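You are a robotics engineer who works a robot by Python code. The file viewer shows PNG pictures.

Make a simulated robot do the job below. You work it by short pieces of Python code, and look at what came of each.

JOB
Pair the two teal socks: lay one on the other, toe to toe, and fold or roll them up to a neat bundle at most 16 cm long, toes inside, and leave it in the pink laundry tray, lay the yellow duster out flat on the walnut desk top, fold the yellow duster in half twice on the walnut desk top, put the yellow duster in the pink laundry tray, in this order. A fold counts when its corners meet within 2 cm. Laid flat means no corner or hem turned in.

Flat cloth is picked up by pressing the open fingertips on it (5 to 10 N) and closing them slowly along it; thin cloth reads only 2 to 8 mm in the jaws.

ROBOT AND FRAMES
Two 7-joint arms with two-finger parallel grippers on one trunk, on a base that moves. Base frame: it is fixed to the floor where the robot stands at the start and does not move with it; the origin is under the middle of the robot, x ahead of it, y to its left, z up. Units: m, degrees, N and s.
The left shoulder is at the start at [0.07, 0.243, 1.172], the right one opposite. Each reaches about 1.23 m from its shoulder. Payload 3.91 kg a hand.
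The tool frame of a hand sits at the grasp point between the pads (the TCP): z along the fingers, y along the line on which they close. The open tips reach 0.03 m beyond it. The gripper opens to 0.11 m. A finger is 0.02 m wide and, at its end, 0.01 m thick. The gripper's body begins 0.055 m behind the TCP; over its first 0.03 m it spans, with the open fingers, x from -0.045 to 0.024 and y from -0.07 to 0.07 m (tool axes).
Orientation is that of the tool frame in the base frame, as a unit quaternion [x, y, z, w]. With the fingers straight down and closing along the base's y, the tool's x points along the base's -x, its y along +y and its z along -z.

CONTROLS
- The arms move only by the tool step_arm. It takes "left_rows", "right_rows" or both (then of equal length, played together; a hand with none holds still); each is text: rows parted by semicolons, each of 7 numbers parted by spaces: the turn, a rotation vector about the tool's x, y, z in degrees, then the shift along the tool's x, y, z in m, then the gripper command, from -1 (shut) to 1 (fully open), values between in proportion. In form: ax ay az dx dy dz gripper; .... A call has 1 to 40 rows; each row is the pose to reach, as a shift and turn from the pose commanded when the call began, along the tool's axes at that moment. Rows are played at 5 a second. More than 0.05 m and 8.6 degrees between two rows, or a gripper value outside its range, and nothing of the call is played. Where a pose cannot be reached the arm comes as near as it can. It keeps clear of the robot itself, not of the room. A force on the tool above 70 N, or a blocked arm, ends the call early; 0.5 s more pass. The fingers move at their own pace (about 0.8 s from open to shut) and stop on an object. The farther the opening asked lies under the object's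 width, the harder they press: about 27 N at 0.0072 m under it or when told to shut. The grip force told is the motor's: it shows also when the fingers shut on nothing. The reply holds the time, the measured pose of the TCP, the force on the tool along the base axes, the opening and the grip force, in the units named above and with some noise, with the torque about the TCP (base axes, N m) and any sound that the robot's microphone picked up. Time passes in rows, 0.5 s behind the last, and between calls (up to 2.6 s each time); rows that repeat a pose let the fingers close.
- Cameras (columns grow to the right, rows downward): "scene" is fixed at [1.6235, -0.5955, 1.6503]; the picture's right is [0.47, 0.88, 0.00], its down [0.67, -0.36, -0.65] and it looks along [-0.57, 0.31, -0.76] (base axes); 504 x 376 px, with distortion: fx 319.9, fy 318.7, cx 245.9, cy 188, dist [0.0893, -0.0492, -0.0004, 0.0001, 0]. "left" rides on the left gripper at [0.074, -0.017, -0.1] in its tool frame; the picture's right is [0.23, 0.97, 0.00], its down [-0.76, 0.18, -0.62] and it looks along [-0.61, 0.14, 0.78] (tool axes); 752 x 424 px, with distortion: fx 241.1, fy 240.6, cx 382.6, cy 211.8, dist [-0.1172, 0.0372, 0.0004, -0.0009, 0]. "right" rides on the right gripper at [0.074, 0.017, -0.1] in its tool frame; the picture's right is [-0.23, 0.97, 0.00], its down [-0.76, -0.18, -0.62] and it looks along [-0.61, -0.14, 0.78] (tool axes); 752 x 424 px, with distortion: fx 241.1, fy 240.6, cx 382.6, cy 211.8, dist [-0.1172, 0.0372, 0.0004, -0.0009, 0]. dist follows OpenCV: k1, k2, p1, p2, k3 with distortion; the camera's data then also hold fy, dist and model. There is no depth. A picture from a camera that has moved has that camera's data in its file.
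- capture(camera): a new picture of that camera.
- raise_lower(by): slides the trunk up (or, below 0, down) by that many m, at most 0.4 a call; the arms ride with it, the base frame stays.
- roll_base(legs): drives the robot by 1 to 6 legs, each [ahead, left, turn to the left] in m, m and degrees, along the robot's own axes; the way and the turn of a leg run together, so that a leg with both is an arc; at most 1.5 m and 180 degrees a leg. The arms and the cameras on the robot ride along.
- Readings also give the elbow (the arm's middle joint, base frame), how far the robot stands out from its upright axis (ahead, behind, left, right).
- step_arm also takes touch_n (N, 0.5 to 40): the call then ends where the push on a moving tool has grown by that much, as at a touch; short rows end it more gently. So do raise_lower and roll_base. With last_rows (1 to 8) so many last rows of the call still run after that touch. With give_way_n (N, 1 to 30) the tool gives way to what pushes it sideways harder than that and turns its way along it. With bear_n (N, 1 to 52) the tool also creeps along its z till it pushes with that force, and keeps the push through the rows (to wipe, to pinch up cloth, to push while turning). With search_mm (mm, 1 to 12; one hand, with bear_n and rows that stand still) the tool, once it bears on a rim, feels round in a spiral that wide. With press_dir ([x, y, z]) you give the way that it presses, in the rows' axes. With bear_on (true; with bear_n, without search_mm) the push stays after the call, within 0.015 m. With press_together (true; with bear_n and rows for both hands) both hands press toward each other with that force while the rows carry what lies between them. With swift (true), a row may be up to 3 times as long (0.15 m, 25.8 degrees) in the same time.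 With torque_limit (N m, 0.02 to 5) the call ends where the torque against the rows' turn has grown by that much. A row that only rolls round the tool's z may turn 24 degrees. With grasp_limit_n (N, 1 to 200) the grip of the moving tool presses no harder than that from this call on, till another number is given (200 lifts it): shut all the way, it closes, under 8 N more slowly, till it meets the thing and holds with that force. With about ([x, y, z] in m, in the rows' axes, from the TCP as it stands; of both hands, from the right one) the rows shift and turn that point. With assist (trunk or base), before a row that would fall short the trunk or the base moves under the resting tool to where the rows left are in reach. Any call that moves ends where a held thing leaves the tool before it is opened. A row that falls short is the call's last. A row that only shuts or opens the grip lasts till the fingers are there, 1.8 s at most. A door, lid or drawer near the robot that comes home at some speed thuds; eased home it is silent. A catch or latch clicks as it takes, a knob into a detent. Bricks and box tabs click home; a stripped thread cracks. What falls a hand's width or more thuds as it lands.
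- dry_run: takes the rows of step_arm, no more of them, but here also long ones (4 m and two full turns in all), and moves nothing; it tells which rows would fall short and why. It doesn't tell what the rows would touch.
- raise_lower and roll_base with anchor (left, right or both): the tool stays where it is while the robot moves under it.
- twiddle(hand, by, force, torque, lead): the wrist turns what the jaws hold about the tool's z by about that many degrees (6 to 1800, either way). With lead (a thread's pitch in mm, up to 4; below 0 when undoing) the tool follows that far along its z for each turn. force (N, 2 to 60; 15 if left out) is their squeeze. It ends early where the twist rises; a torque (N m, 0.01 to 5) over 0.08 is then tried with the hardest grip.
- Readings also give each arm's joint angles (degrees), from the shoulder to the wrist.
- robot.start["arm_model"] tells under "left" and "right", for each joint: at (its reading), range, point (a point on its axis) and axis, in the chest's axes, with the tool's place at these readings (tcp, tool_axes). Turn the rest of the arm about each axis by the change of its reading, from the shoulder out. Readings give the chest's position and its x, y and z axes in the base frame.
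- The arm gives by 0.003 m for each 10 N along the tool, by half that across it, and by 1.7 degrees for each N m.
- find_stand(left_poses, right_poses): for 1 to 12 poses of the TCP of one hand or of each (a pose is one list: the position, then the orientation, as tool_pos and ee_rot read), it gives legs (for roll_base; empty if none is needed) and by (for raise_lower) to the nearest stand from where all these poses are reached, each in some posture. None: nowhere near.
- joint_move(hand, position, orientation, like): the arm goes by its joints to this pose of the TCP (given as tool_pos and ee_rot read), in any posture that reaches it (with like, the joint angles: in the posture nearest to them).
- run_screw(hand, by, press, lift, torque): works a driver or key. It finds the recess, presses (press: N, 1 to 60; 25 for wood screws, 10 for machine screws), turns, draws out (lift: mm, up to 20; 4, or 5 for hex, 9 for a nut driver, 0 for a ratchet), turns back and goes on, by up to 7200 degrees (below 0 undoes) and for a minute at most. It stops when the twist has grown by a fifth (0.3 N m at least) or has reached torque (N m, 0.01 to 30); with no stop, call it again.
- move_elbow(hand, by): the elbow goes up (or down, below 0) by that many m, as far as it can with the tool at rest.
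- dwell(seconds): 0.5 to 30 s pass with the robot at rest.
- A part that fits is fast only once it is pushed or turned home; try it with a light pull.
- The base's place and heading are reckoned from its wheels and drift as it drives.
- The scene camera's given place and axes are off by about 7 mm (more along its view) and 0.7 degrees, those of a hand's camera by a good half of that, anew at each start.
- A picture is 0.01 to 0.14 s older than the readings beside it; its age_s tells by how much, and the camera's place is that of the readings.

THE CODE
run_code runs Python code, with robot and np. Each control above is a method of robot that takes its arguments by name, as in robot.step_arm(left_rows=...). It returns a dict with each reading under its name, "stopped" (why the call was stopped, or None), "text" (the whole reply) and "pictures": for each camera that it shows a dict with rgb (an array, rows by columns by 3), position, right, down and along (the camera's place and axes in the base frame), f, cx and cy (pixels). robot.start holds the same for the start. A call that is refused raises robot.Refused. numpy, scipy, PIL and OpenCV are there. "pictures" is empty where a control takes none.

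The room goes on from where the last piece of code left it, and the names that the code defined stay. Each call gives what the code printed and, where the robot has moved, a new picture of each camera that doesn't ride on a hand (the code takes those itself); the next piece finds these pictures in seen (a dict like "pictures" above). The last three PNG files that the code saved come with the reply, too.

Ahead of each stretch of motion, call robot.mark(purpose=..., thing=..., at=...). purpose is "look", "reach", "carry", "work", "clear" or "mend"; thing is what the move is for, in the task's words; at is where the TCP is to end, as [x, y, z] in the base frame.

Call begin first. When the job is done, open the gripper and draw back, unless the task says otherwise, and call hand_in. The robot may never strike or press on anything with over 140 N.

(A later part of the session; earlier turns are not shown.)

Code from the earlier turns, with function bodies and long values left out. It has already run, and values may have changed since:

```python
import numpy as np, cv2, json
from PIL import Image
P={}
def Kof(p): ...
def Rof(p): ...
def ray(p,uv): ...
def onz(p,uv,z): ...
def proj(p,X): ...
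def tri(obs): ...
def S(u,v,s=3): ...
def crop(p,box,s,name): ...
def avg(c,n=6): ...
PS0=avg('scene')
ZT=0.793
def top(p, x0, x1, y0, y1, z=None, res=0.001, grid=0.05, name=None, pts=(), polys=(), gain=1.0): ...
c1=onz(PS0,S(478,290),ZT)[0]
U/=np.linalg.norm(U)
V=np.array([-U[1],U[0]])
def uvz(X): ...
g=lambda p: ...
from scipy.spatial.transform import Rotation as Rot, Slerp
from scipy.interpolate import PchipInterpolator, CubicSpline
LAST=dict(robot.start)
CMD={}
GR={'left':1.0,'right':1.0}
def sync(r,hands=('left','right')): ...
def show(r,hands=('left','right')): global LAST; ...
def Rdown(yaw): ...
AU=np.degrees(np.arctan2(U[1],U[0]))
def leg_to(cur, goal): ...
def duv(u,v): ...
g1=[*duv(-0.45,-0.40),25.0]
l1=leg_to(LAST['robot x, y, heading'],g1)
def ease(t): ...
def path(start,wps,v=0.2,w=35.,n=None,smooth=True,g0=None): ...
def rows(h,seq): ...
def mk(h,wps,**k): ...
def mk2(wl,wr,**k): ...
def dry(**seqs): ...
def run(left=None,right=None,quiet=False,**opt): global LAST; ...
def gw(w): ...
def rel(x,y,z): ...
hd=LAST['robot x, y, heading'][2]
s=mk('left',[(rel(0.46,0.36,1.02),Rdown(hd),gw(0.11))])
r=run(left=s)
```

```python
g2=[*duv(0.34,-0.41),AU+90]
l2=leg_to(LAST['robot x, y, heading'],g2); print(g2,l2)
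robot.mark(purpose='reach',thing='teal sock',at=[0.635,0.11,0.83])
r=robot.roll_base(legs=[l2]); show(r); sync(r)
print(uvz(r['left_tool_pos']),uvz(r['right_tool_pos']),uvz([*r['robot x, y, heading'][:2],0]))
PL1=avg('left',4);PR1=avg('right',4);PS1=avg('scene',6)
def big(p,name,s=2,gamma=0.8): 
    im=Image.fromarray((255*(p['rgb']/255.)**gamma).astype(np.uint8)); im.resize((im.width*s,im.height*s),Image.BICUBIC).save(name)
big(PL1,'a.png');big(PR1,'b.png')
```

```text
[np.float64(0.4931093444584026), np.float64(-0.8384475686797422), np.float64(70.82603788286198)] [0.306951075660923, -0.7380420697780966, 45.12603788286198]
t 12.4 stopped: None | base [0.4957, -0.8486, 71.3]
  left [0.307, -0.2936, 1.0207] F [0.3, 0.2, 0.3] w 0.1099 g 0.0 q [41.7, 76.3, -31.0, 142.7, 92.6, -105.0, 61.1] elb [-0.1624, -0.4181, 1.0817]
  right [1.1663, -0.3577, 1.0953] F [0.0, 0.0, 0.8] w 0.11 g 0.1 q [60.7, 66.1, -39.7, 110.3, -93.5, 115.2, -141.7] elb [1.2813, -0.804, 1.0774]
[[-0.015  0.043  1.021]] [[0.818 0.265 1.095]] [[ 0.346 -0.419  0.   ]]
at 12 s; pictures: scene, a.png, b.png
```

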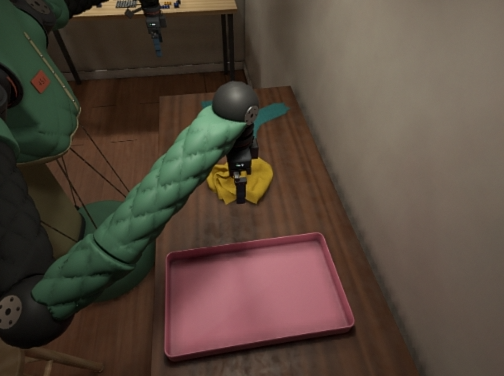

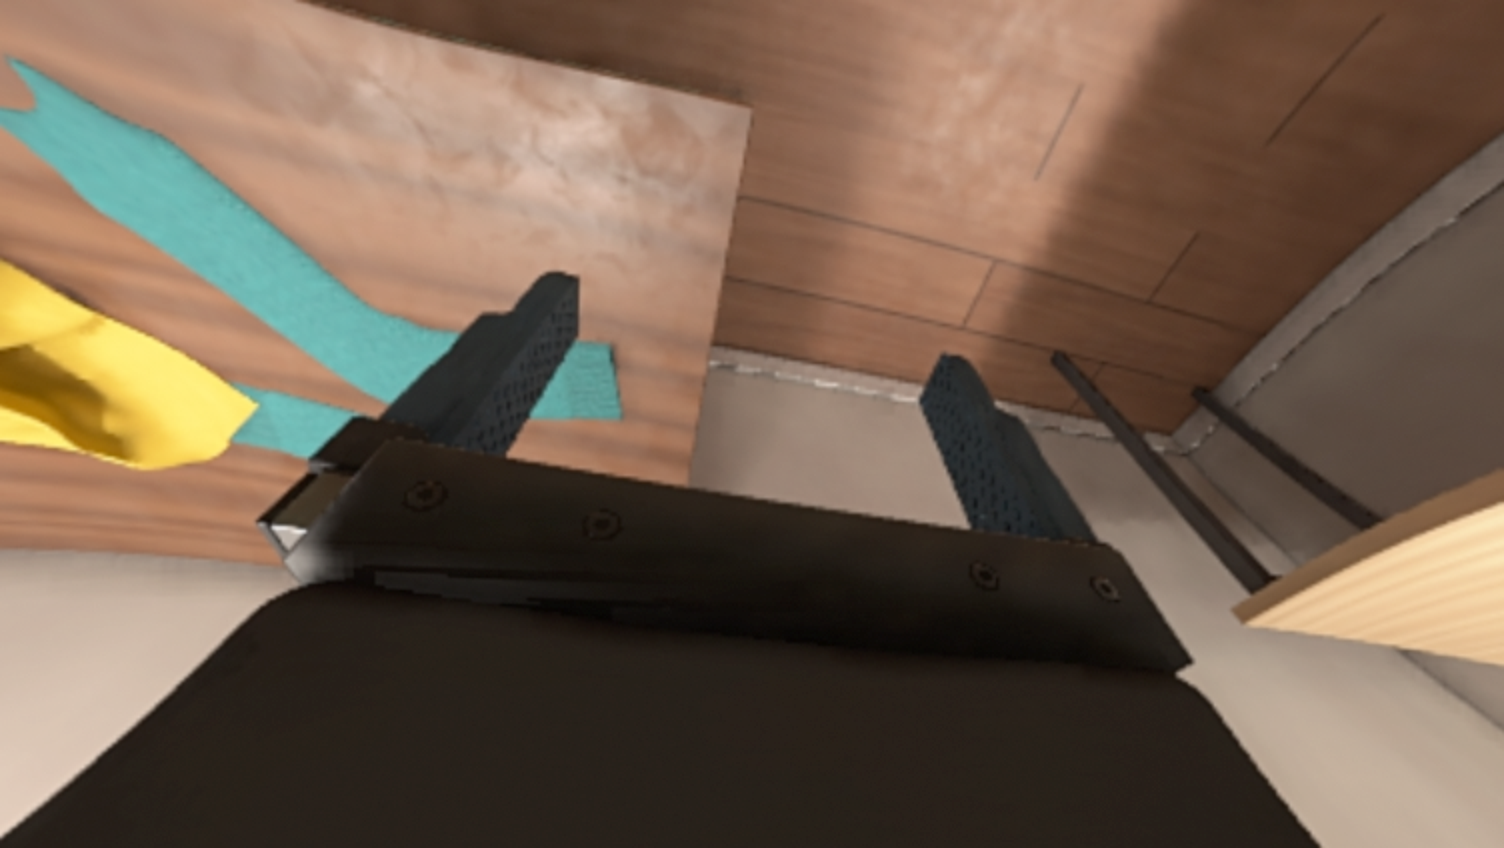

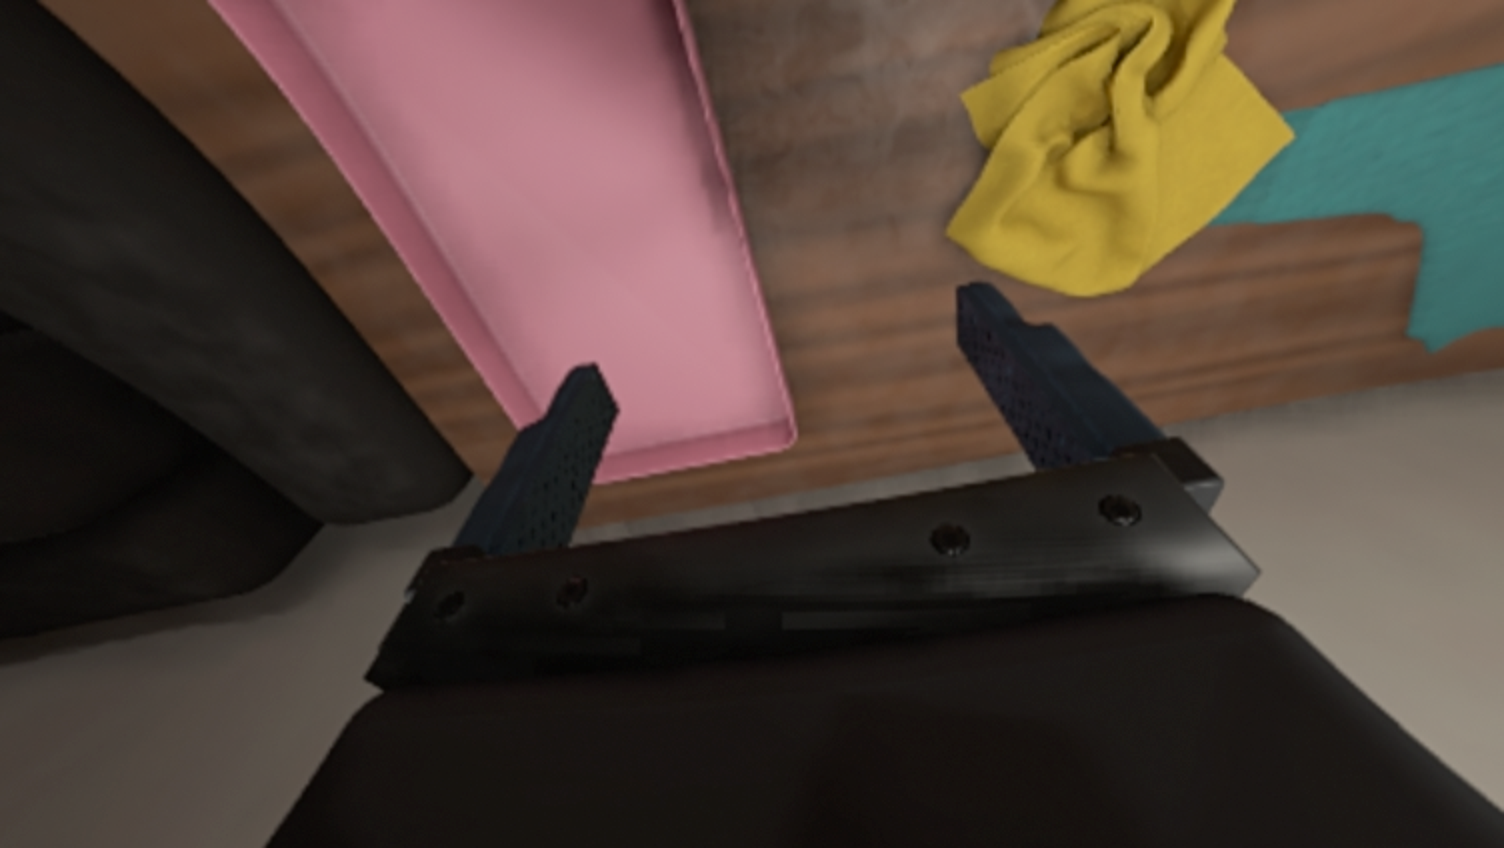

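```python
RD=Rot.from_euler('z',AU,degrees=True); OD=np.array([c1[0],c1[1],0.])
def toB(p): return RD.apply(np.array(p,float))+OD
def toD(p): return RD.inv().apply(np.array(p,float)-OD)
def camD(p):
    q=dict(p); q['position']=toD(p['position'])
    for k in ('right','down','along'): q[k]=RD.inv().apply(np.array(p[k]))
    return q
def topD(p,u0,u1,v0,v1,z=None,res=0.001,grid=0.05,name=None,pts=(),polys=(),gamma=0.8,lines=()):
    # p in desk frame; picture: right=+u, up=+v
    z=ZT if z is None else z
    Uu,Vv=np.meshgrid(np.arange(u0,u1-1e-9,res),np.arange(v1,v0+1e-9,-res))
    uv=proj(p,np.c_[Uu.ravel(),Vv.ravel(),np.full(Uu.size,z)]).astype(np.float32)
    raw=cv2.remap(p['rgb'],uv[:,0].reshape(Uu.shape),uv[:,1].reshape(Uu.shape),cv2.INTER_CUBIC)
    im=(255*(raw/255.)**gamma).astype(np.uint8)
    px=lambda u,v:(int(round((u-u0)/res)),int(round((v1-v)/res)))
    if grid:
        ov=im.copy(); us=np.arange(np.ceil(u0/grid-1e-6)*grid,u1,grid); vs=np.arange(np.ceil(v0/grid-1e-6)*grid,v1,grid)
        for u in us: cv2.line(ov,px(u,v0),px(u,v1),(255,255,255),1)
        for v in vs: cv2.line(ov,px(u0,v),px(u1,v),(255,255,255),1)
        im=cv2.addWeighted(ov,0.2,im,0.8,0)
        for v in vs: cv2.putText(im,f'{v:.2f}',(2,px(u0,v)[1]-2),0,0.42,(255,255,255),1)
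        for u in us: cv2.putText(im,f'{u:.2f}',(px(u,v0)[0]-14,12),0,0.4,(255,255,255),1)
    for q in pts: cv2.circle(im,px(q[0],q[1]),4,(255,0,0),1)
    for pl in polys: cv2.polylines(im,[np.array([px(q[0],q[1]) for q in pl])],True,(255,60,60),1)
    for pl in lines: cv2.polylines(im,[np.array([px(q[0],q[1]) for q in pl])],False,(60,60,255),1)
    if name: Image.fromarray(im).save(name)
    topD.im=im
    return raw
def teal(rgb):
    r,g,b=[rgb[...,i].astype(int) for i in range(3)]; return (g-r>4)&(g>b-8)&(g>35)
def yellow(rgb):
    r,g,b=[rgb[...,i].astype(float) for i in range(3)]; return (g>0.66*r)&(b<0.55*g)&(r>50)&(r>g*0.95)
def contours(mask,u0,v1,res,minarea=500):
    cs,_=cv2.findContours(mask.astype(np.uint8),cv2.RETR_EXTERNAL,cv2.CHAIN_APPROX_NONE)
    cs=sorted([c for c in cs if cv2.contourArea(c)>minarea],key=lambda c:-cv2.contourArea(c))
    return [np.c_[u0+c[:,0,0]*res,v1-c[:,0,1]*res] for c in cs]
box=(-0.05,1.0,-0.05,0.66)
raw=topD(camD(PS0),*box,name='a.png')
cs=contours(teal(raw),box[0],box[3],0.001)+contours(yellow(raw),box[0],box[3],0.001)
desk=[(0,0),(1.3,0),(1.3,0.615),(0,0.615)]
topD(camD(PL1),*box,name='b.png',polys=cs+[desk]); topD(camD(PR1),*box,name='c.png',polys=cs+[desk]);
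```

```text
at 12 s; pictures: a.png, b.png, c.png
```

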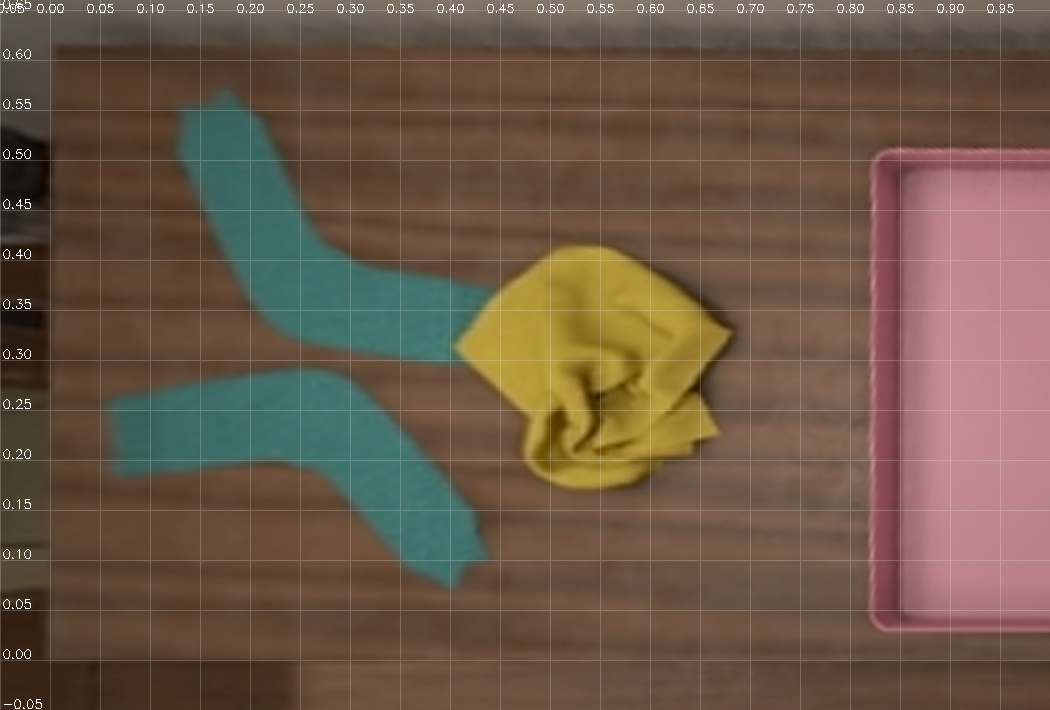

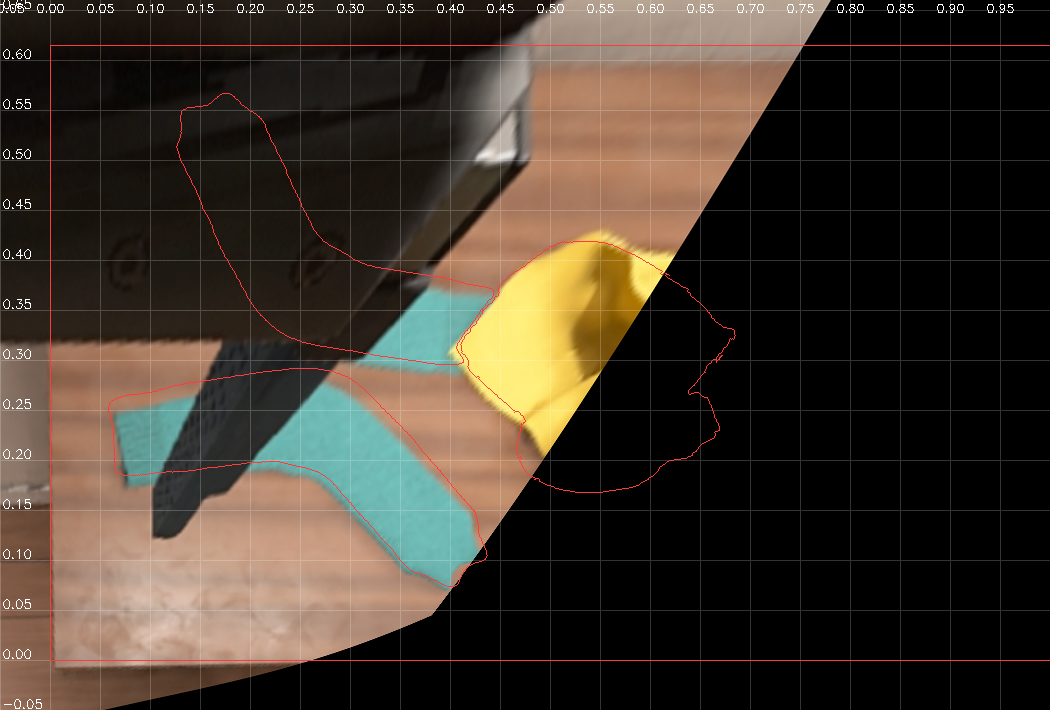

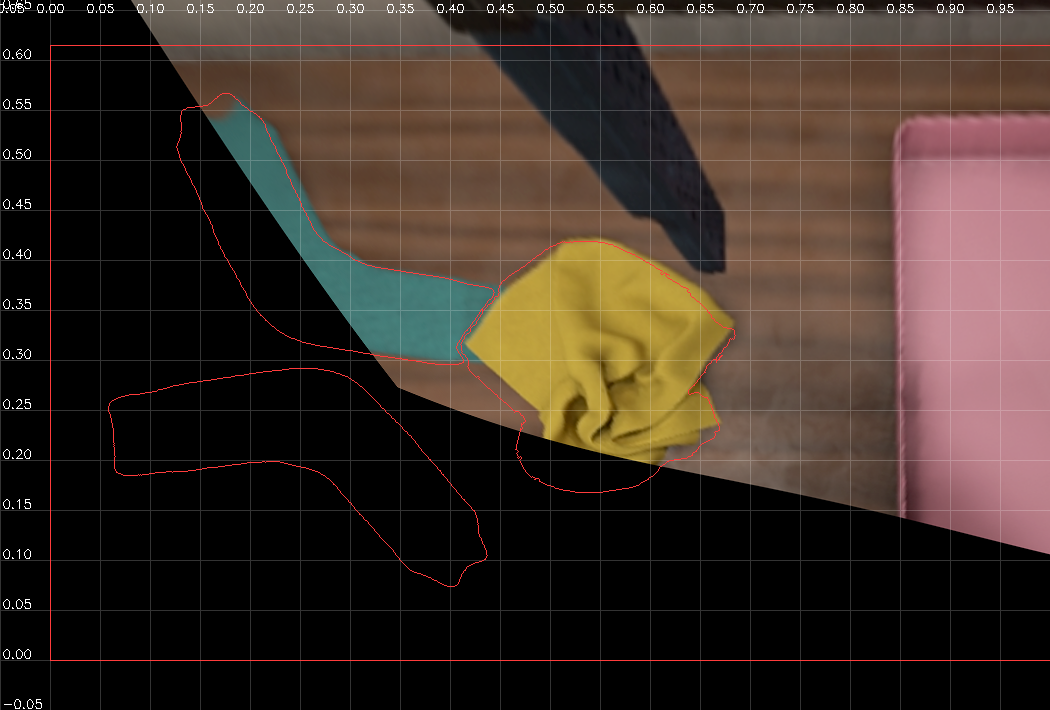

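```python
for uv in [(712,345),(915,385),(1170,435)]: print(onz(camD(PL1),S(*uv,s=2),0))
def O(yaw,tx=0,ty=0): return RD*Rdown(90+yaw)*Rot.from_euler('y',ty,degrees=True)*Rot.from_euler('x',tx,degrees=True)
def W(u,v,z,yaw,w,tx=0,ty=0): return (toB([u,v,z]),O(yaw,tx,ty),gw(w) if w>0 else -1.0)
def pos(h): return toD(LAST[h+'_tool_pos'])
def mark(purpose,thing,seq): robot.mark(purpose=purpose,thing=thing,at=[round(float(x),4) for x in seq[-1][0]])
s=mk('right',[W(0.26,0.43,0.98,-45,0.06)],v=0.25)
dry(right=s+path(s[-1][:2],[W(0.177,0.517,0.82,-53,0.05)],g0=s[-1][2]))
```

```text
[[-0.00875136  0.60968383  0.        ]]
[[-0.5864468   0.60060566  0.        ]]
[[-1.50905628  0.57185964  0.        ]]
DRY every row is in reach
at 12 s; pictures: scene
```

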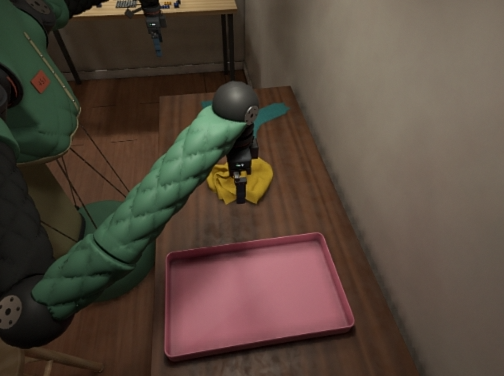

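```python
s=mk('right',[W(0.40,0.39,1.02,-35,0.075),W(0.205,0.485,0.92,-53,0.05)],v=0.25)
mark('reach','teal sock',s); r=run(right=s)
PR2=avg('right',4); PS2=avg('scene',4); big(PR2,'a.png')
topD(camD(PR2),0.0,0.7,0.15,0.68,name='b.png',polys=cs+[desk],z=0.788);
```

```text
t 17.0 stopped: None | base [0.4953, -0.8486, 71.3]
  right [0.6603, 0.0484, 0.9246] F [0.5, -0.7, 0.5] w 0.0504 g 0.2 q [81.1, 7.6, -80.9, 67.9, -101.6, 93.8, -67.5] elb [0.9575, -0.3634, 1.0936]
   ["right joints allow a turn about the tool's z of: [250.0, -100.0]"]
at 17 s; pictures: scene, a.png, b.png
```

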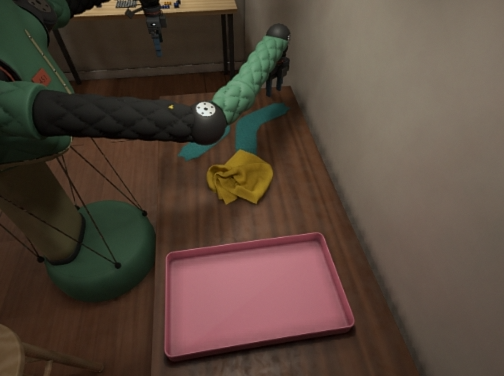

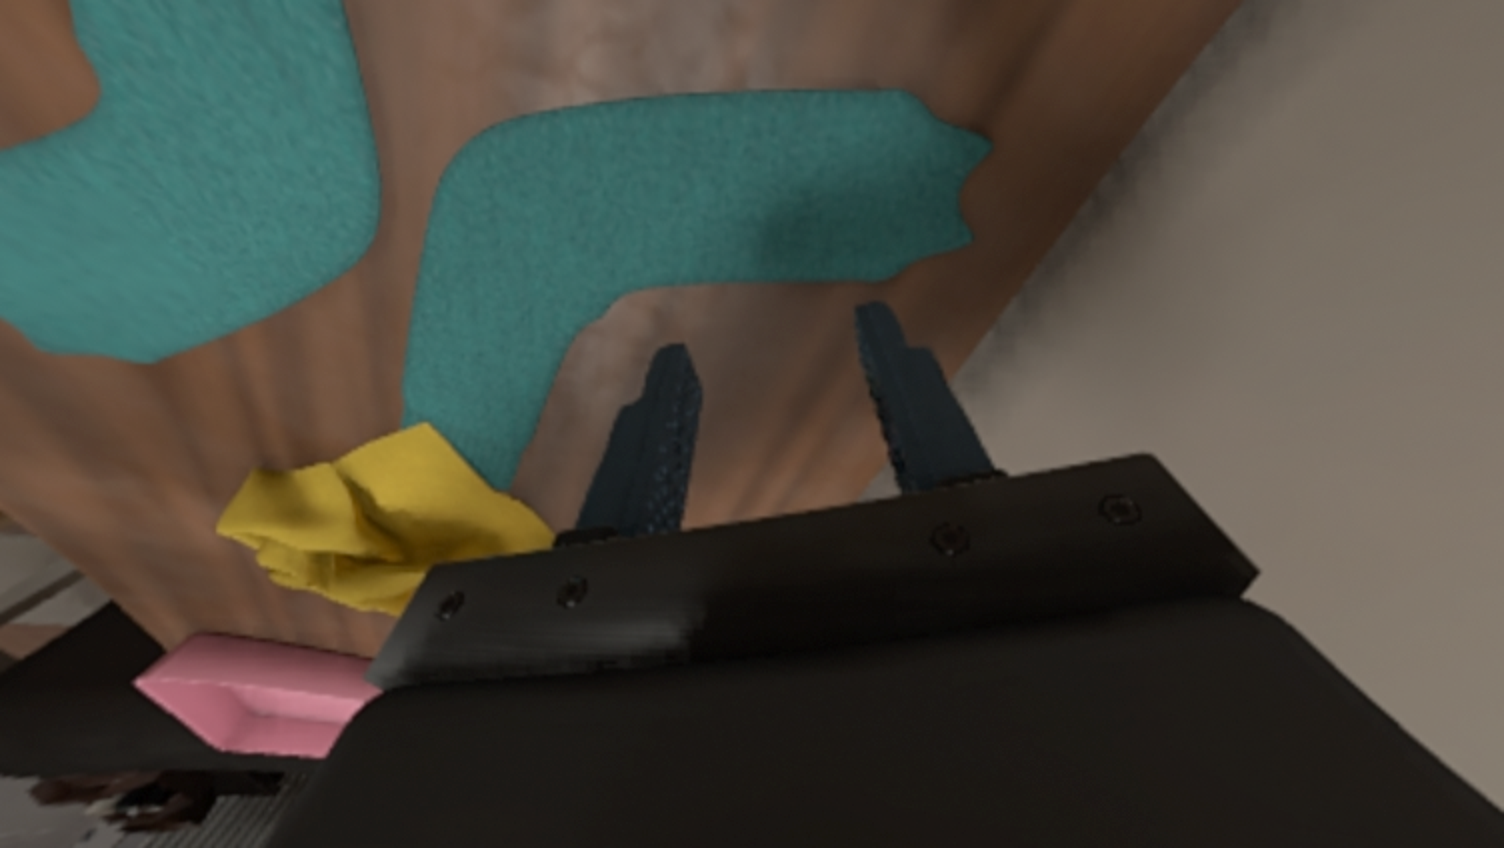

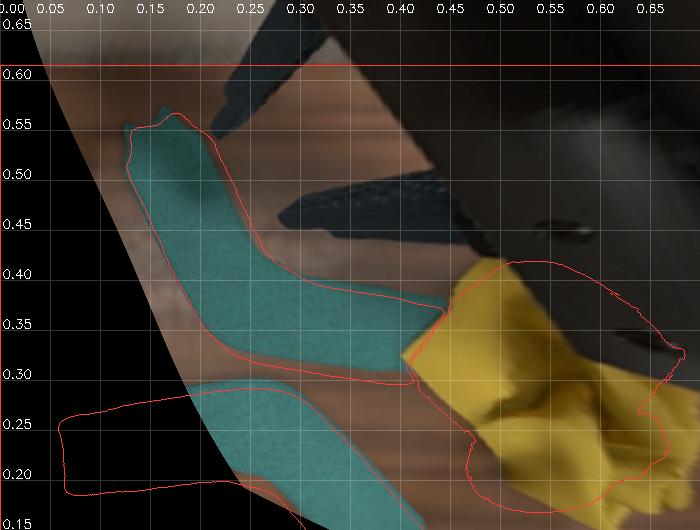

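```python
r=robot.capture(camera='right'); print(toD(r['right_tool_pos']),toD(CMD['right'][0]),r['chest position'])
gp=(0.164,0.519)
s=mk('right',[W(gp[0]+0.005,gp[1]-0.004,0.87,-53,0.05),W(*gp,0.836,-53,0.05)],v=0.12)
mark('reach','teal sock',[W(*gp,0.82,-53,0.05)]); r=run(right=s); print(pos('right'))
PR3=avg('right',3); big(PR3,'a.png')
def descend(h,dz,step=0.003,touch=3.,**k):
    p,R=CMD[h]; n=int(np.ceil(dz/step))
    return run(**{h:[(p-np.array([0,0,dz*(i+1)/n]),R,GR[h]) for i in range(n)]},touch_n=touch,**k)
r=descend('right',0.03); print(pos('right'))
```

```text
Traceback (most recent call last):
  File "code12", line 2, in <module>
    r=robot.capture(camera='right'); print(toD(r['right_tool_pos']),toD(CMD['right'][0]),r['chest position'])
                                               ~^^^^^^^^^^^^^^^^^^
KeyError: 'right_tool_pos'
at 17 s; pictures: none, as the robot has not moved
```

```python
gp=(0.164,0.519)
s=mk('right',[W(gp[0]+0.005,gp[1]-0.004,0.87,-53,0.05),W(*gp,0.836,-53,0.05)],v=0.12)
mark('reach','teal sock',[W(*gp,0.82,-53,0.05)]); r=run(right=s); print(pos('right'),r['chest position'])
PR3=avg('right',3); big(PR3,'a.png')
def descend(h,dz,step=0.003,touch=3.,**k):
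    p,R=CMD[h]; n=int(np.ceil(dz/step))
    return run(**{h:[(p-np.array([0,0,dz*(i+1)/n]),R,GR[h]) for i in range(n)]},touch_n=touch,**k)
r=descend('right',0.03); print(pos('right'),r['chest position'])
PR4=avg('right',3); big(PR4,'b.png')
```

```text
t 18.8 stopped: None | base [0.4954, -0.8486, 71.3]
  right [0.632, 0.0954, 0.8365] F [-0.1, 0.2, 0.0] w 0.0504 g 0.0 q [77.8, 0.0, -83.7, 53.6, -103.9, 87.6, -73.4] elb [0.8851, -0.3442, 1.0628]
   ["right joints allow a turn about the tool's z of: [250.0, -90.0]"]
[0.16447529 0.51765994 0.8365    ] [0.4958, -0.8355, 1.1735]
t 21.4 stopped: stopped in row 10 (right hand): the force on the tool changed by as much as was asked; the commanded pose now lies on the row's line, as far along as the tool got | base [0.4954, -0.8486, 71.3]
  right [0.6351, 0.0973, 0.8131] F [-0.5, 0.2, 1.3] w 0.0504 g 0.0 q [76.7, -0.5, -84.4, 52.1, -104.3, 86.2, -74.3] elb [0.8807, -0.3484, 1.0536]
   ["right joints allow a turn about the tool's z of: [250.0, -90.0]", "stopped in row 10 (right hand): the force on the tool changed by as much as was asked; the commanded pose now lies on the row's line, as far along as the tool got"]
[0.16677929 0.5204727  0.8131    ] [0.4957, -0.8357, 1.1735]
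at 21 s; pictures: scene, a.png, b.png
```

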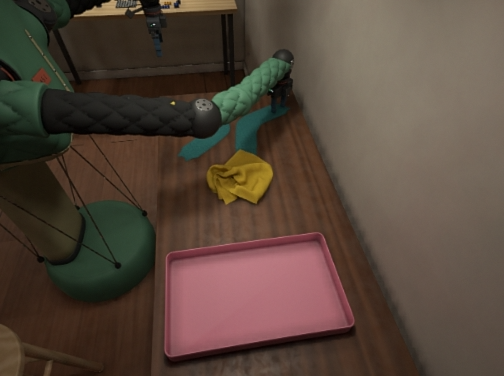

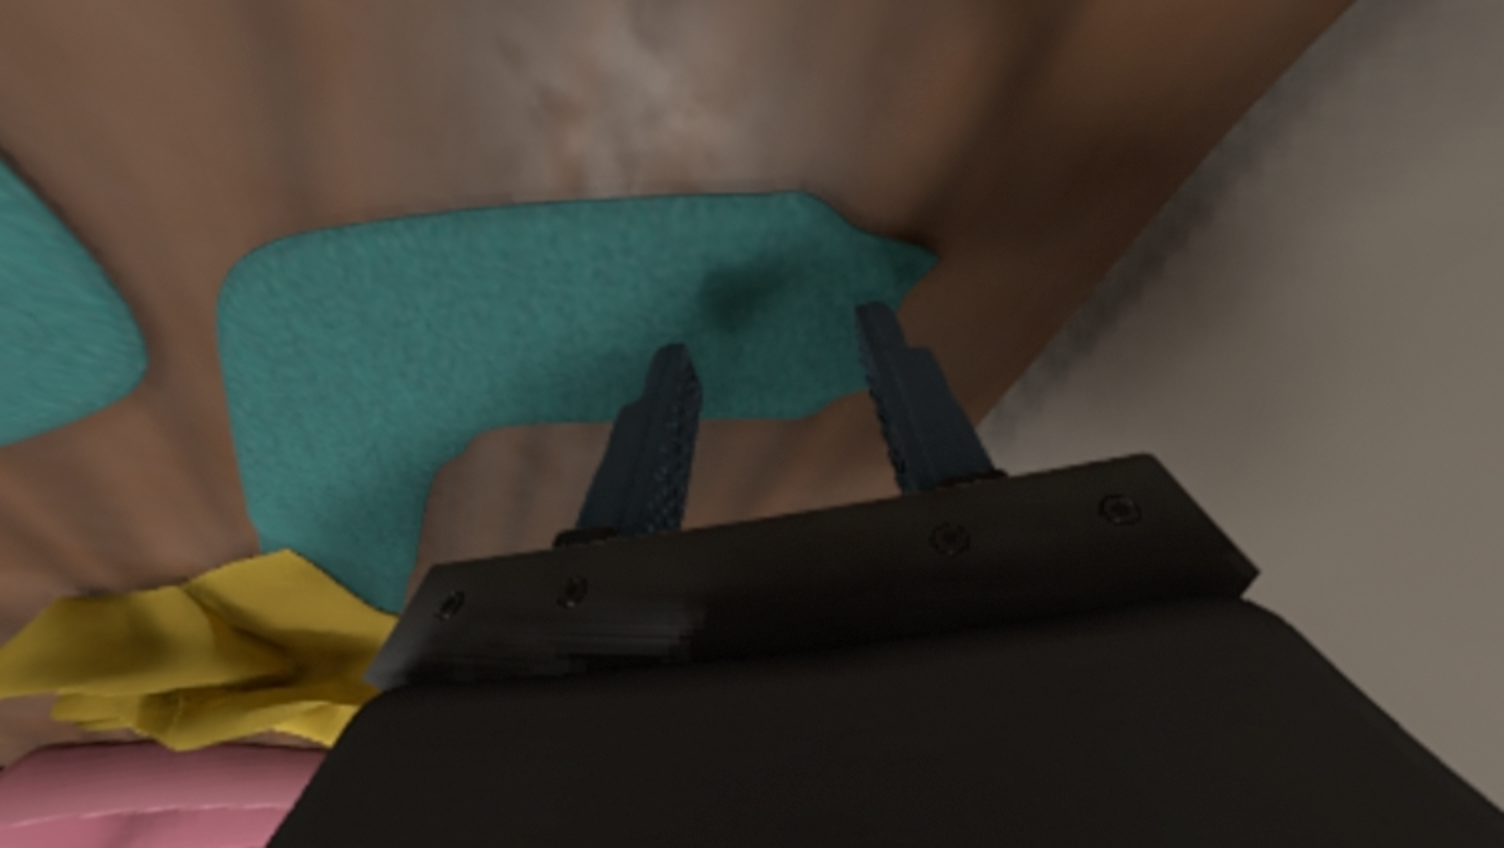

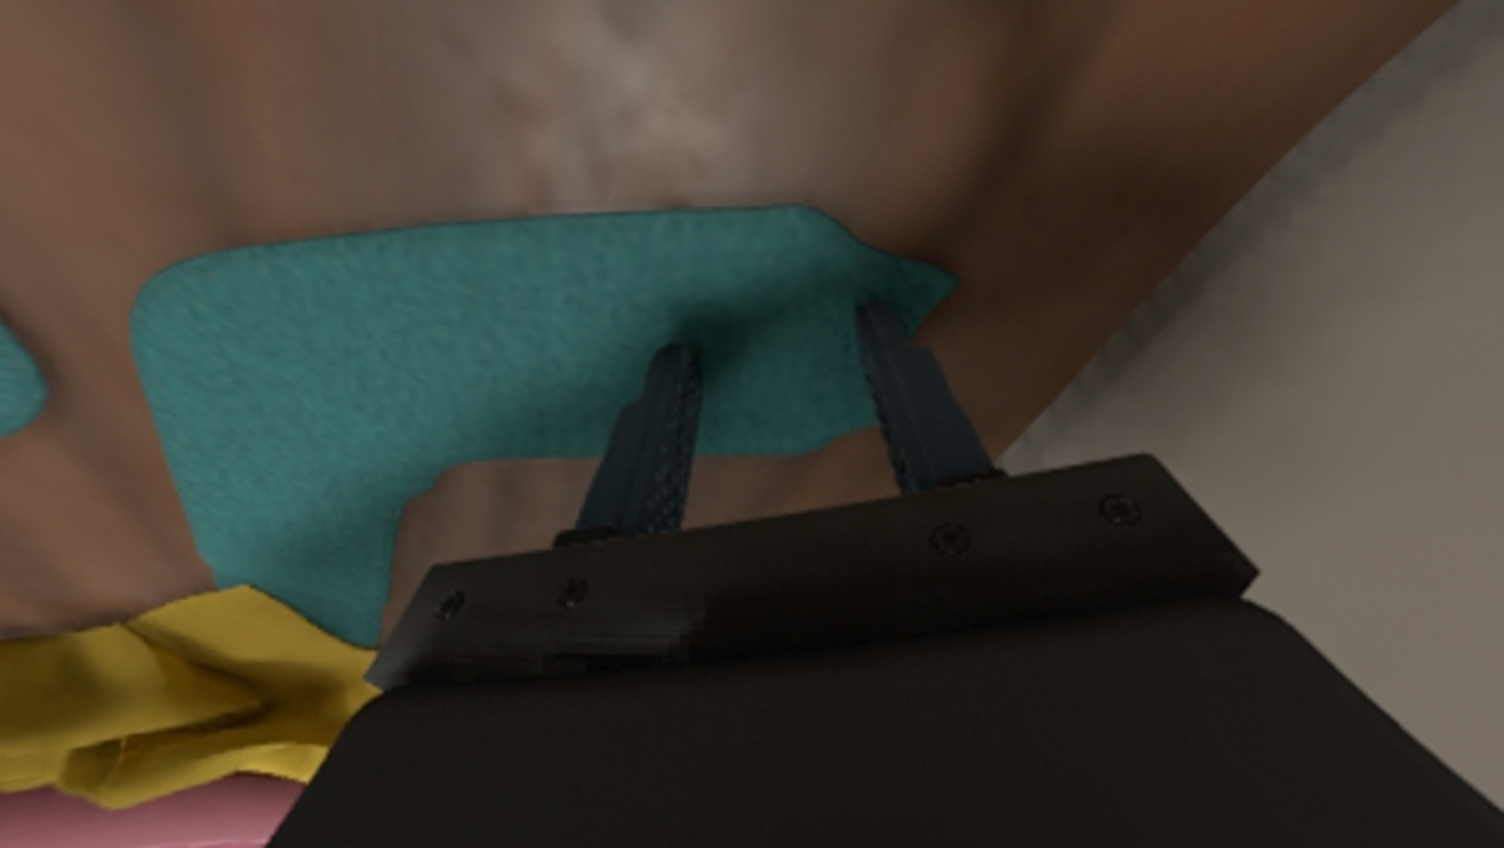

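```python
from scipy.optimize import least_squares
from scipy.spatial import cKDTree
from scipy.ndimage import map_coordinates, gaussian_filter1d
def sock_edge(p,k=3):
    rgb=cv2.resize(p['rgb'],None,fx=k,fy=k,interpolation=cv2.INTER_CUBIC).astype(np.float32)
    rgb=cv2.GaussianBlur(rgb,(0,0),1.5)
    r,g,b=rgb[...,0],rgb[...,1],rgb[...,2]
    sc=(g-r)/(g+r+1e-3)
    m=(sc>0.06)&(g>b-3)&(g>38)
    cs_,_=cv2.findContours(m.astype(np.uint8),cv2.RETR_EXTERNAL,cv2.CHAIN_APPROX_NONE)
    out=[];nn=[]
    for c in cs_:
        if cv2.contourArea(c)<150*k*k: continue
        c=gaussian_filter1d(c[:,0,:].astype(float),2,axis=0,mode='wrap')
        t=np.roll(c,-4,0)-np.roll(c,4,0); t/=np.linalg.norm(t,axis=1,keepdims=True)+1e-9
        n=np.c_[-t[:,1],t[:,0]]
        smp=lambda q:np.stack([map_coordinates(rgb[...,i],[q[:,1],q[:,0]],order=1,mode='constant') for i in range(3)],1)
        a=smp(c+n*3*k); bb=smp(c-n*3*k)
        if (a[:,1]-a[:,0]).mean()>(bb[:,1]-bb[:,0]).mean(): n=-n; a,bb=bb,a
        ok=(a[:,0]>a[:,1]*1.12)&(a[:,2]>0.6*a[:,1])&(a[:,0]>45)&(bb[:,1]>bb[:,0]*1.3)&(bb[:,2]>0.75*bb[:,1])
        out.append(((c[ok]+.5)/k-.5)[::3]); nn.append(n[ok][::3])
    return np.vstack(out),np.vstack(nn)
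def adj(p,x):
    q=dict(p); R=Rof(p); q['position']=np.array(p['position'])+x[:3]@R
    R2=Rot.from_rotvec(x[3:6]).as_matrix().T@R
    q['right'],q['down'],q['along']=R2; return q
views=[('scene',camD(PS0)),('left',camD(PL1)),('right',camD(PR1)),('right',camD(PR2)),('right',camD(PR3)),('right',camD(PR4))]
E=[sock_edge(p) for _,p in views]; print([len(e[0]) for e in E])
idx={'scene':0,'left':6,'right':12}
def back(x,i,which=0):
    n,p=views[i]; q=adj(p,x[idx[n]:idx[n]+6]); return onz(q,E[i][0]+which*E[i][1],x[18])[:,:2]
x=np.zeros(19+3); x[18]=0.783
sig=np.r_[[.012]*3,[.012]*3,[.003]*3,[.005]*3,[.003]*3,[.005]*3,.002]
cam_i={'scene':0,'left':1,'right':2}
for it in range(8):
    B=[back(x,i) for i in range(len(views))]
    N=[]
    for i in range(len(views)):
        n_,p=views[i]; q=adj(p,x[idx[n_]:idx[n_]+6]); t=np.c_[E[i][1][:,1],-E[i][1][:,0]]
        d=onz(q,E[i][0]+t,x[18])[:,:2]-B[i]; d/=np.linalg.norm(d,axis=1,keepdims=True); nrm=np.c_[-d[:,1],d[:,0]]
        o=back(x,i,1)-B[i]; nrm*=np.sign((nrm*o).sum(1))[:,None]; N.append(nrm)
    pairs=[]
    for i in range(len(views)):
        for j in range(i+1,len(views)):
            d,k=cKDTree(B[j]).query(B[i]); ok=(d<(0.02 if it<3 else 0.006))&((N[i]*N[j][k]).sum(1)>0.85)
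            if ok.sum()>10: pairs.append((i,j,np.where(ok)[0],k[ok]))
    def res(x):
        B=[back(x,i) for i in range(len(views))]; o=[]
        for i,j,a,b in pairs:
            off=x[19+cam_i[views[i][0]]]-x[19+cam_i[views[j][0]]]
            o.append((((B[i][a]-B[j][b])*N[j][b]).sum(1)-off)/0.001/np.sqrt(len(a)/25))
        pr=x[:19].copy(); pr[18]-=0.783
        return np.r_[np.concatenate(o),pr/sig,x[19:]/0.001]
    x=least_squares(res,x,loss='soft_l1').x
print(np.round(x,4))
B=[back(x,i) for i in range(len(views))]
for i,j,a,b in pairs: print(i,j,len(a),round(1000*np.sqrt((((B[i][a]-B[j][b])*N[j][b]).sum(1)**2).mean()),2),end=' | ')
CAL={n:x[i:i+6].copy() for n,i in idx.items()}; ZT=float(x[18])
def cam(p,n): return adj(camD(p),CAL[n])
im=np.zeros((1200,1100,3),np.uint8)
for b,c in zip(B,[(255,255,255),(255,0,0),(0,255,0),(0,255,255),(255,255,0),(255,0,255)]):
    for q in b: cv2.circle(im,(int(q[0]*2000),int((0.62-q[1])*2000)),1,c,-1)
Image.fromarray(im).save('a.png')
```

```text
[297, 657, 316, 1000, 797, 742]
[ 3.020e-02 -1.200e-02  2.170e-02 -1.350e-02 -1.060e-02 -2.710e-02
 -1.860e-02  3.200e-03  8.000e-04 -1.020e-02  1.670e-02  2.200e-03
 -4.300e-03  8.700e-03  7.700e-03  3.600e-03  5.100e-03 -1.900e-03
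  7.827e-01 -5.000e-04  2.000e-04  3.000e-04]
0 1 147 1.44 | 0 2 79 1.04 | 0 3 204 1.4 | 0 4 147 1.12 | 0 5 124 1.0 | 1 2 88 0.44 | 1 3 370 0.71 | 1 4 151 0.62 | 1 5 117 0.8 | 2 3 267 0.4 | 2 4 263 0.35 | 2 5 238 0.37 | 3 4 695 0.43 | 3 5 592 0.66 | 4 5 664 0.77 |
at 21 s; pictures: a.png
```

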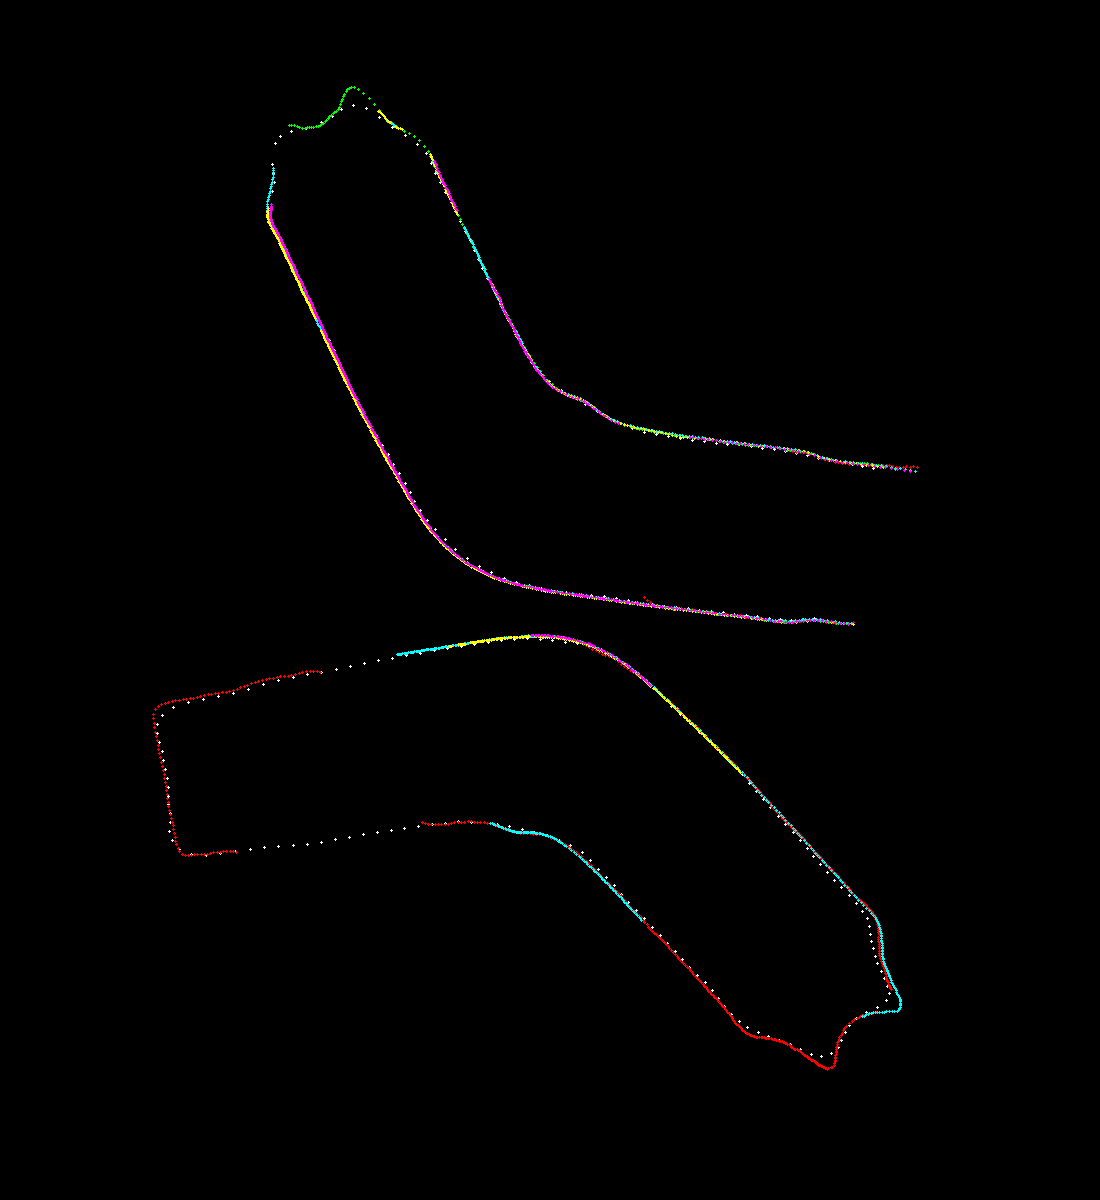

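```python
def toolcam(h):
    # nominal camera in tool frame, from the start pictures
    p=P[h]; R=Rot.from_quat(robot.start[h+'_ee_rot']); t=np.array(robot.start[h+'_tool_pos'])
    q=dict(p); q['position']=R.inv().apply(p['position']-t)
    for k in ('right','down','along'): q[k]=R.inv().apply(p[k])
    return q
TC={h:toolcam(h) for h in ('left','right')}; print({h:TC[h]['position'].round(4) for h in TC})
def tips(w):
    return np.array([[x,s*(w/2+t),z] for s in (1,-1) for t in (0,0.01) for x in (0.01,-0.01) for z in (0.03,)])
def drawtips(p,h,w,box,s=6):
    im=np.array(Image.fromarray((255*(p['rgb']/255.)**0.55).astype(np.uint8)).crop(box).resize(((box[2]-box[0])*s,(box[3]-box[1])*s),Image.BICUBIC))
    for c,x_ in (((255,0,0),np.zeros(6)),((0,255,0),CAL[h])):
        for q in proj(adj(TC[h],x_),tips(w)): cv2.circle(im,(int((q[0]+.5-box[0])*s),int((q[1]+.5-box[1])*s)),4,c,-1)
    return im
Image.fromarray(np.vstack([drawtips(PR2,'right',0.0504,(250,120,520,240),5),drawtips(PR1,'right',0.11,(250,120,520,240),5)])).save('a.png')
Image.fromarray(drawtips(PL1,'left',0.11,(240,120,520,240),5)).save('b.png')
```

```text
{'left': array([ 0.0733, -0.018 , -0.101 ]), 'right': array([ 0.0737,  0.016 , -0.0998])}
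at 21 s; pictures: a.png, b.png
```

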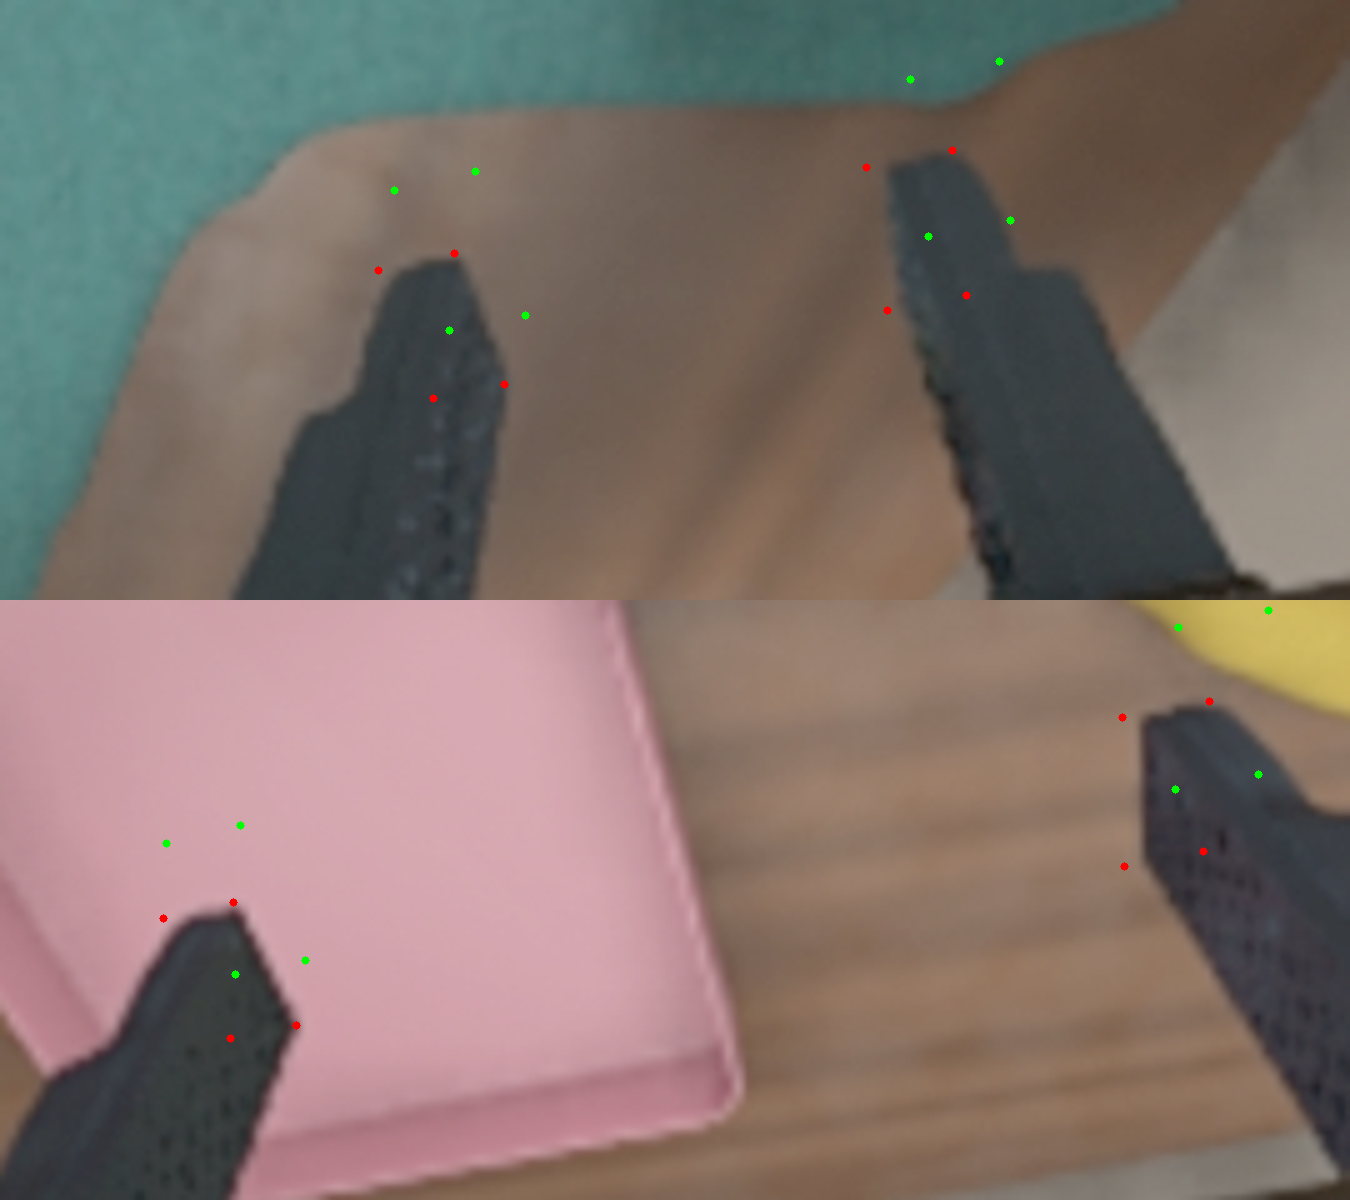

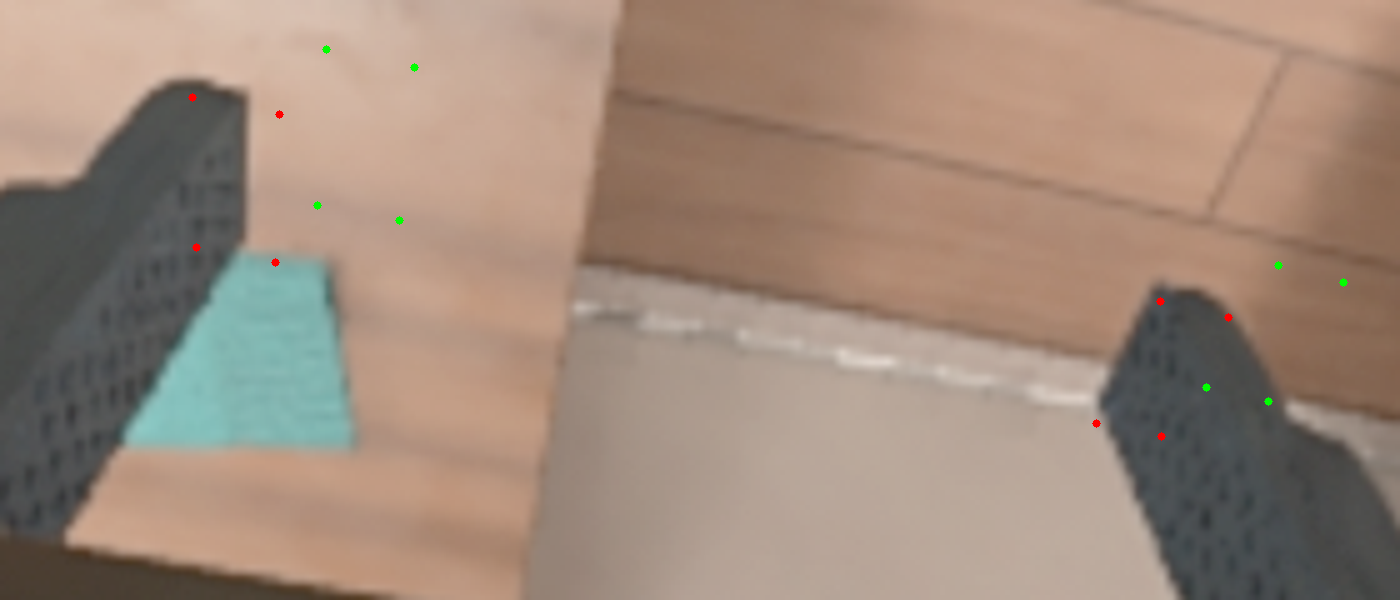

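```python
TIPOBS={'right':[(0.11,-1,.01,296.3,181.1),(0.11,-1,-.01,308.9,204.5),(0.11,1,.01,477.9,142.9),(0.11,1,-.01,478.5,171.1),(.0504,-1,.01,340.9,171.1),(.0504,-1,-.01,350.7,196.5),(.0504,1,.01,427.1,152.7)],
 'left':[(.11,-1,.01,289.1,138.5),(.11,-1,-.01,288.5,168.1),(.11,1,.01,471.5,176.1),(.11,1,-.01,459.1,200.1)]}
def tipres(h,xx):
    T=np.array(TIPOBS[h]); X=np.c_[T[:,2],T[:,1]*(T[:,0]/2+0.0013),np.full(len(T),0.03)]
    return (proj(adj(TC[h],xx),X)-T[:,3:]).ravel()
nv=len(views)
def camx(x,i):
    n,p=views[i]; xx=x[idx[n]:idx[n]+6]+(x[22+6*i:28+6*i] if n!='scene' else 0); return adj(p,xx)
x=np.zeros(22+6*nv); x[18]=0.783
def res2(x):
    B=[onz(camx(x,i),E[i][0],x[18])[:,:2] for i in range(nv)]; o=[]
    for i,j,a,b in pairs:
        off=x[19+cam_i[views[i][0]]]-x[19+cam_i[views[j][0]]]
        o.append((((B[i][a]-B[j][b])*N[j][b]).sum(1)-off)/0.001/np.sqrt(len(a)/10))
    pr=x[:19].copy(); pr[18]-=0.783
    return np.r_[np.concatenate(o),pr/sig,x[19:22]/0.001,x[22:]/np.tile([.0015]*3+[.004]*3,nv),tipres('left',x[6:12])/1.0,tipres('right',x[12:18])/1.0]
x=least_squares(res2,x).x
print(np.round(x[:22],4)); print(np.round(x[22:].reshape(-1,6),4)); print(tipres('left',x[6:12]).round(1),tipres('right',x[12:18]).round(1))
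CAL={n:x[i:i+6].copy() for n,i in idx.items()}; ZT=float(x[18])
raw=topD(cam(PS0,'scene'),*box,name='a.png')
def teal(rgb):
    r,g,b=[rgb[...,i].astype(float) for i in range(3)]; return ((g-r)/(g+r+1e-3)>0.06)&(g>b-3)&(g>30)
socks=contours(teal(raw),box[0],box[3],0.001); socks.sort(key=lambda c:c[:,1].mean()); SA,SB=socks
topD(cam(PL1,'left'),0,0.6,0,0.62,name='b.png',polys=socks+[desk]); topD(cam(PR4,'right'),0.05,0.45,0.25,0.65,res=0.0005,name='c.png',polys=socks+[desk],pts=[pos('right')]);
```

```text
[ 1.420e-02 -1.450e-02  1.440e-02 -1.270e-02 -4.300e-03 -2.020e-02
  1.100e-03  1.400e-03  1.300e-03 -5.800e-03  3.200e-03  6.100e-03
 -1.700e-03  2.000e-04 -5.000e-04  8.000e-04  2.100e-03  4.200e-03
  7.813e-01 -5.000e-04  2.000e-04  4.000e-04]
[[ 0.     -0.     -0.     -0.      0.     -0.    ]
 [-0.0004  0.0012 -0.0001 -0.0042  0.0015  0.0024]
 [-0.0003 -0.0001 -0.0004  0.0007  0.0001  0.0008]
 [-0.0012  0.0005 -0.0005  0.0006 -0.0004  0.0032]
 [-0.0001 -0.0002  0.0008  0.0002 -0.0005 -0.0003]
 [ 0.0007 -0.0007 -0.0006  0.      0.0015 -0.0012]]
[-0.  -0.6  0.5  0.  -0.  -0.2 -0.4  0.5] [ 0.3 -0.4  0.3  0.6  0.1 -0.5 -0.5  0.9 -0.1 -0.3  0.   0.2  0.  -0.2]
at 21 s; pictures: a.png, b.png, c.png
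```

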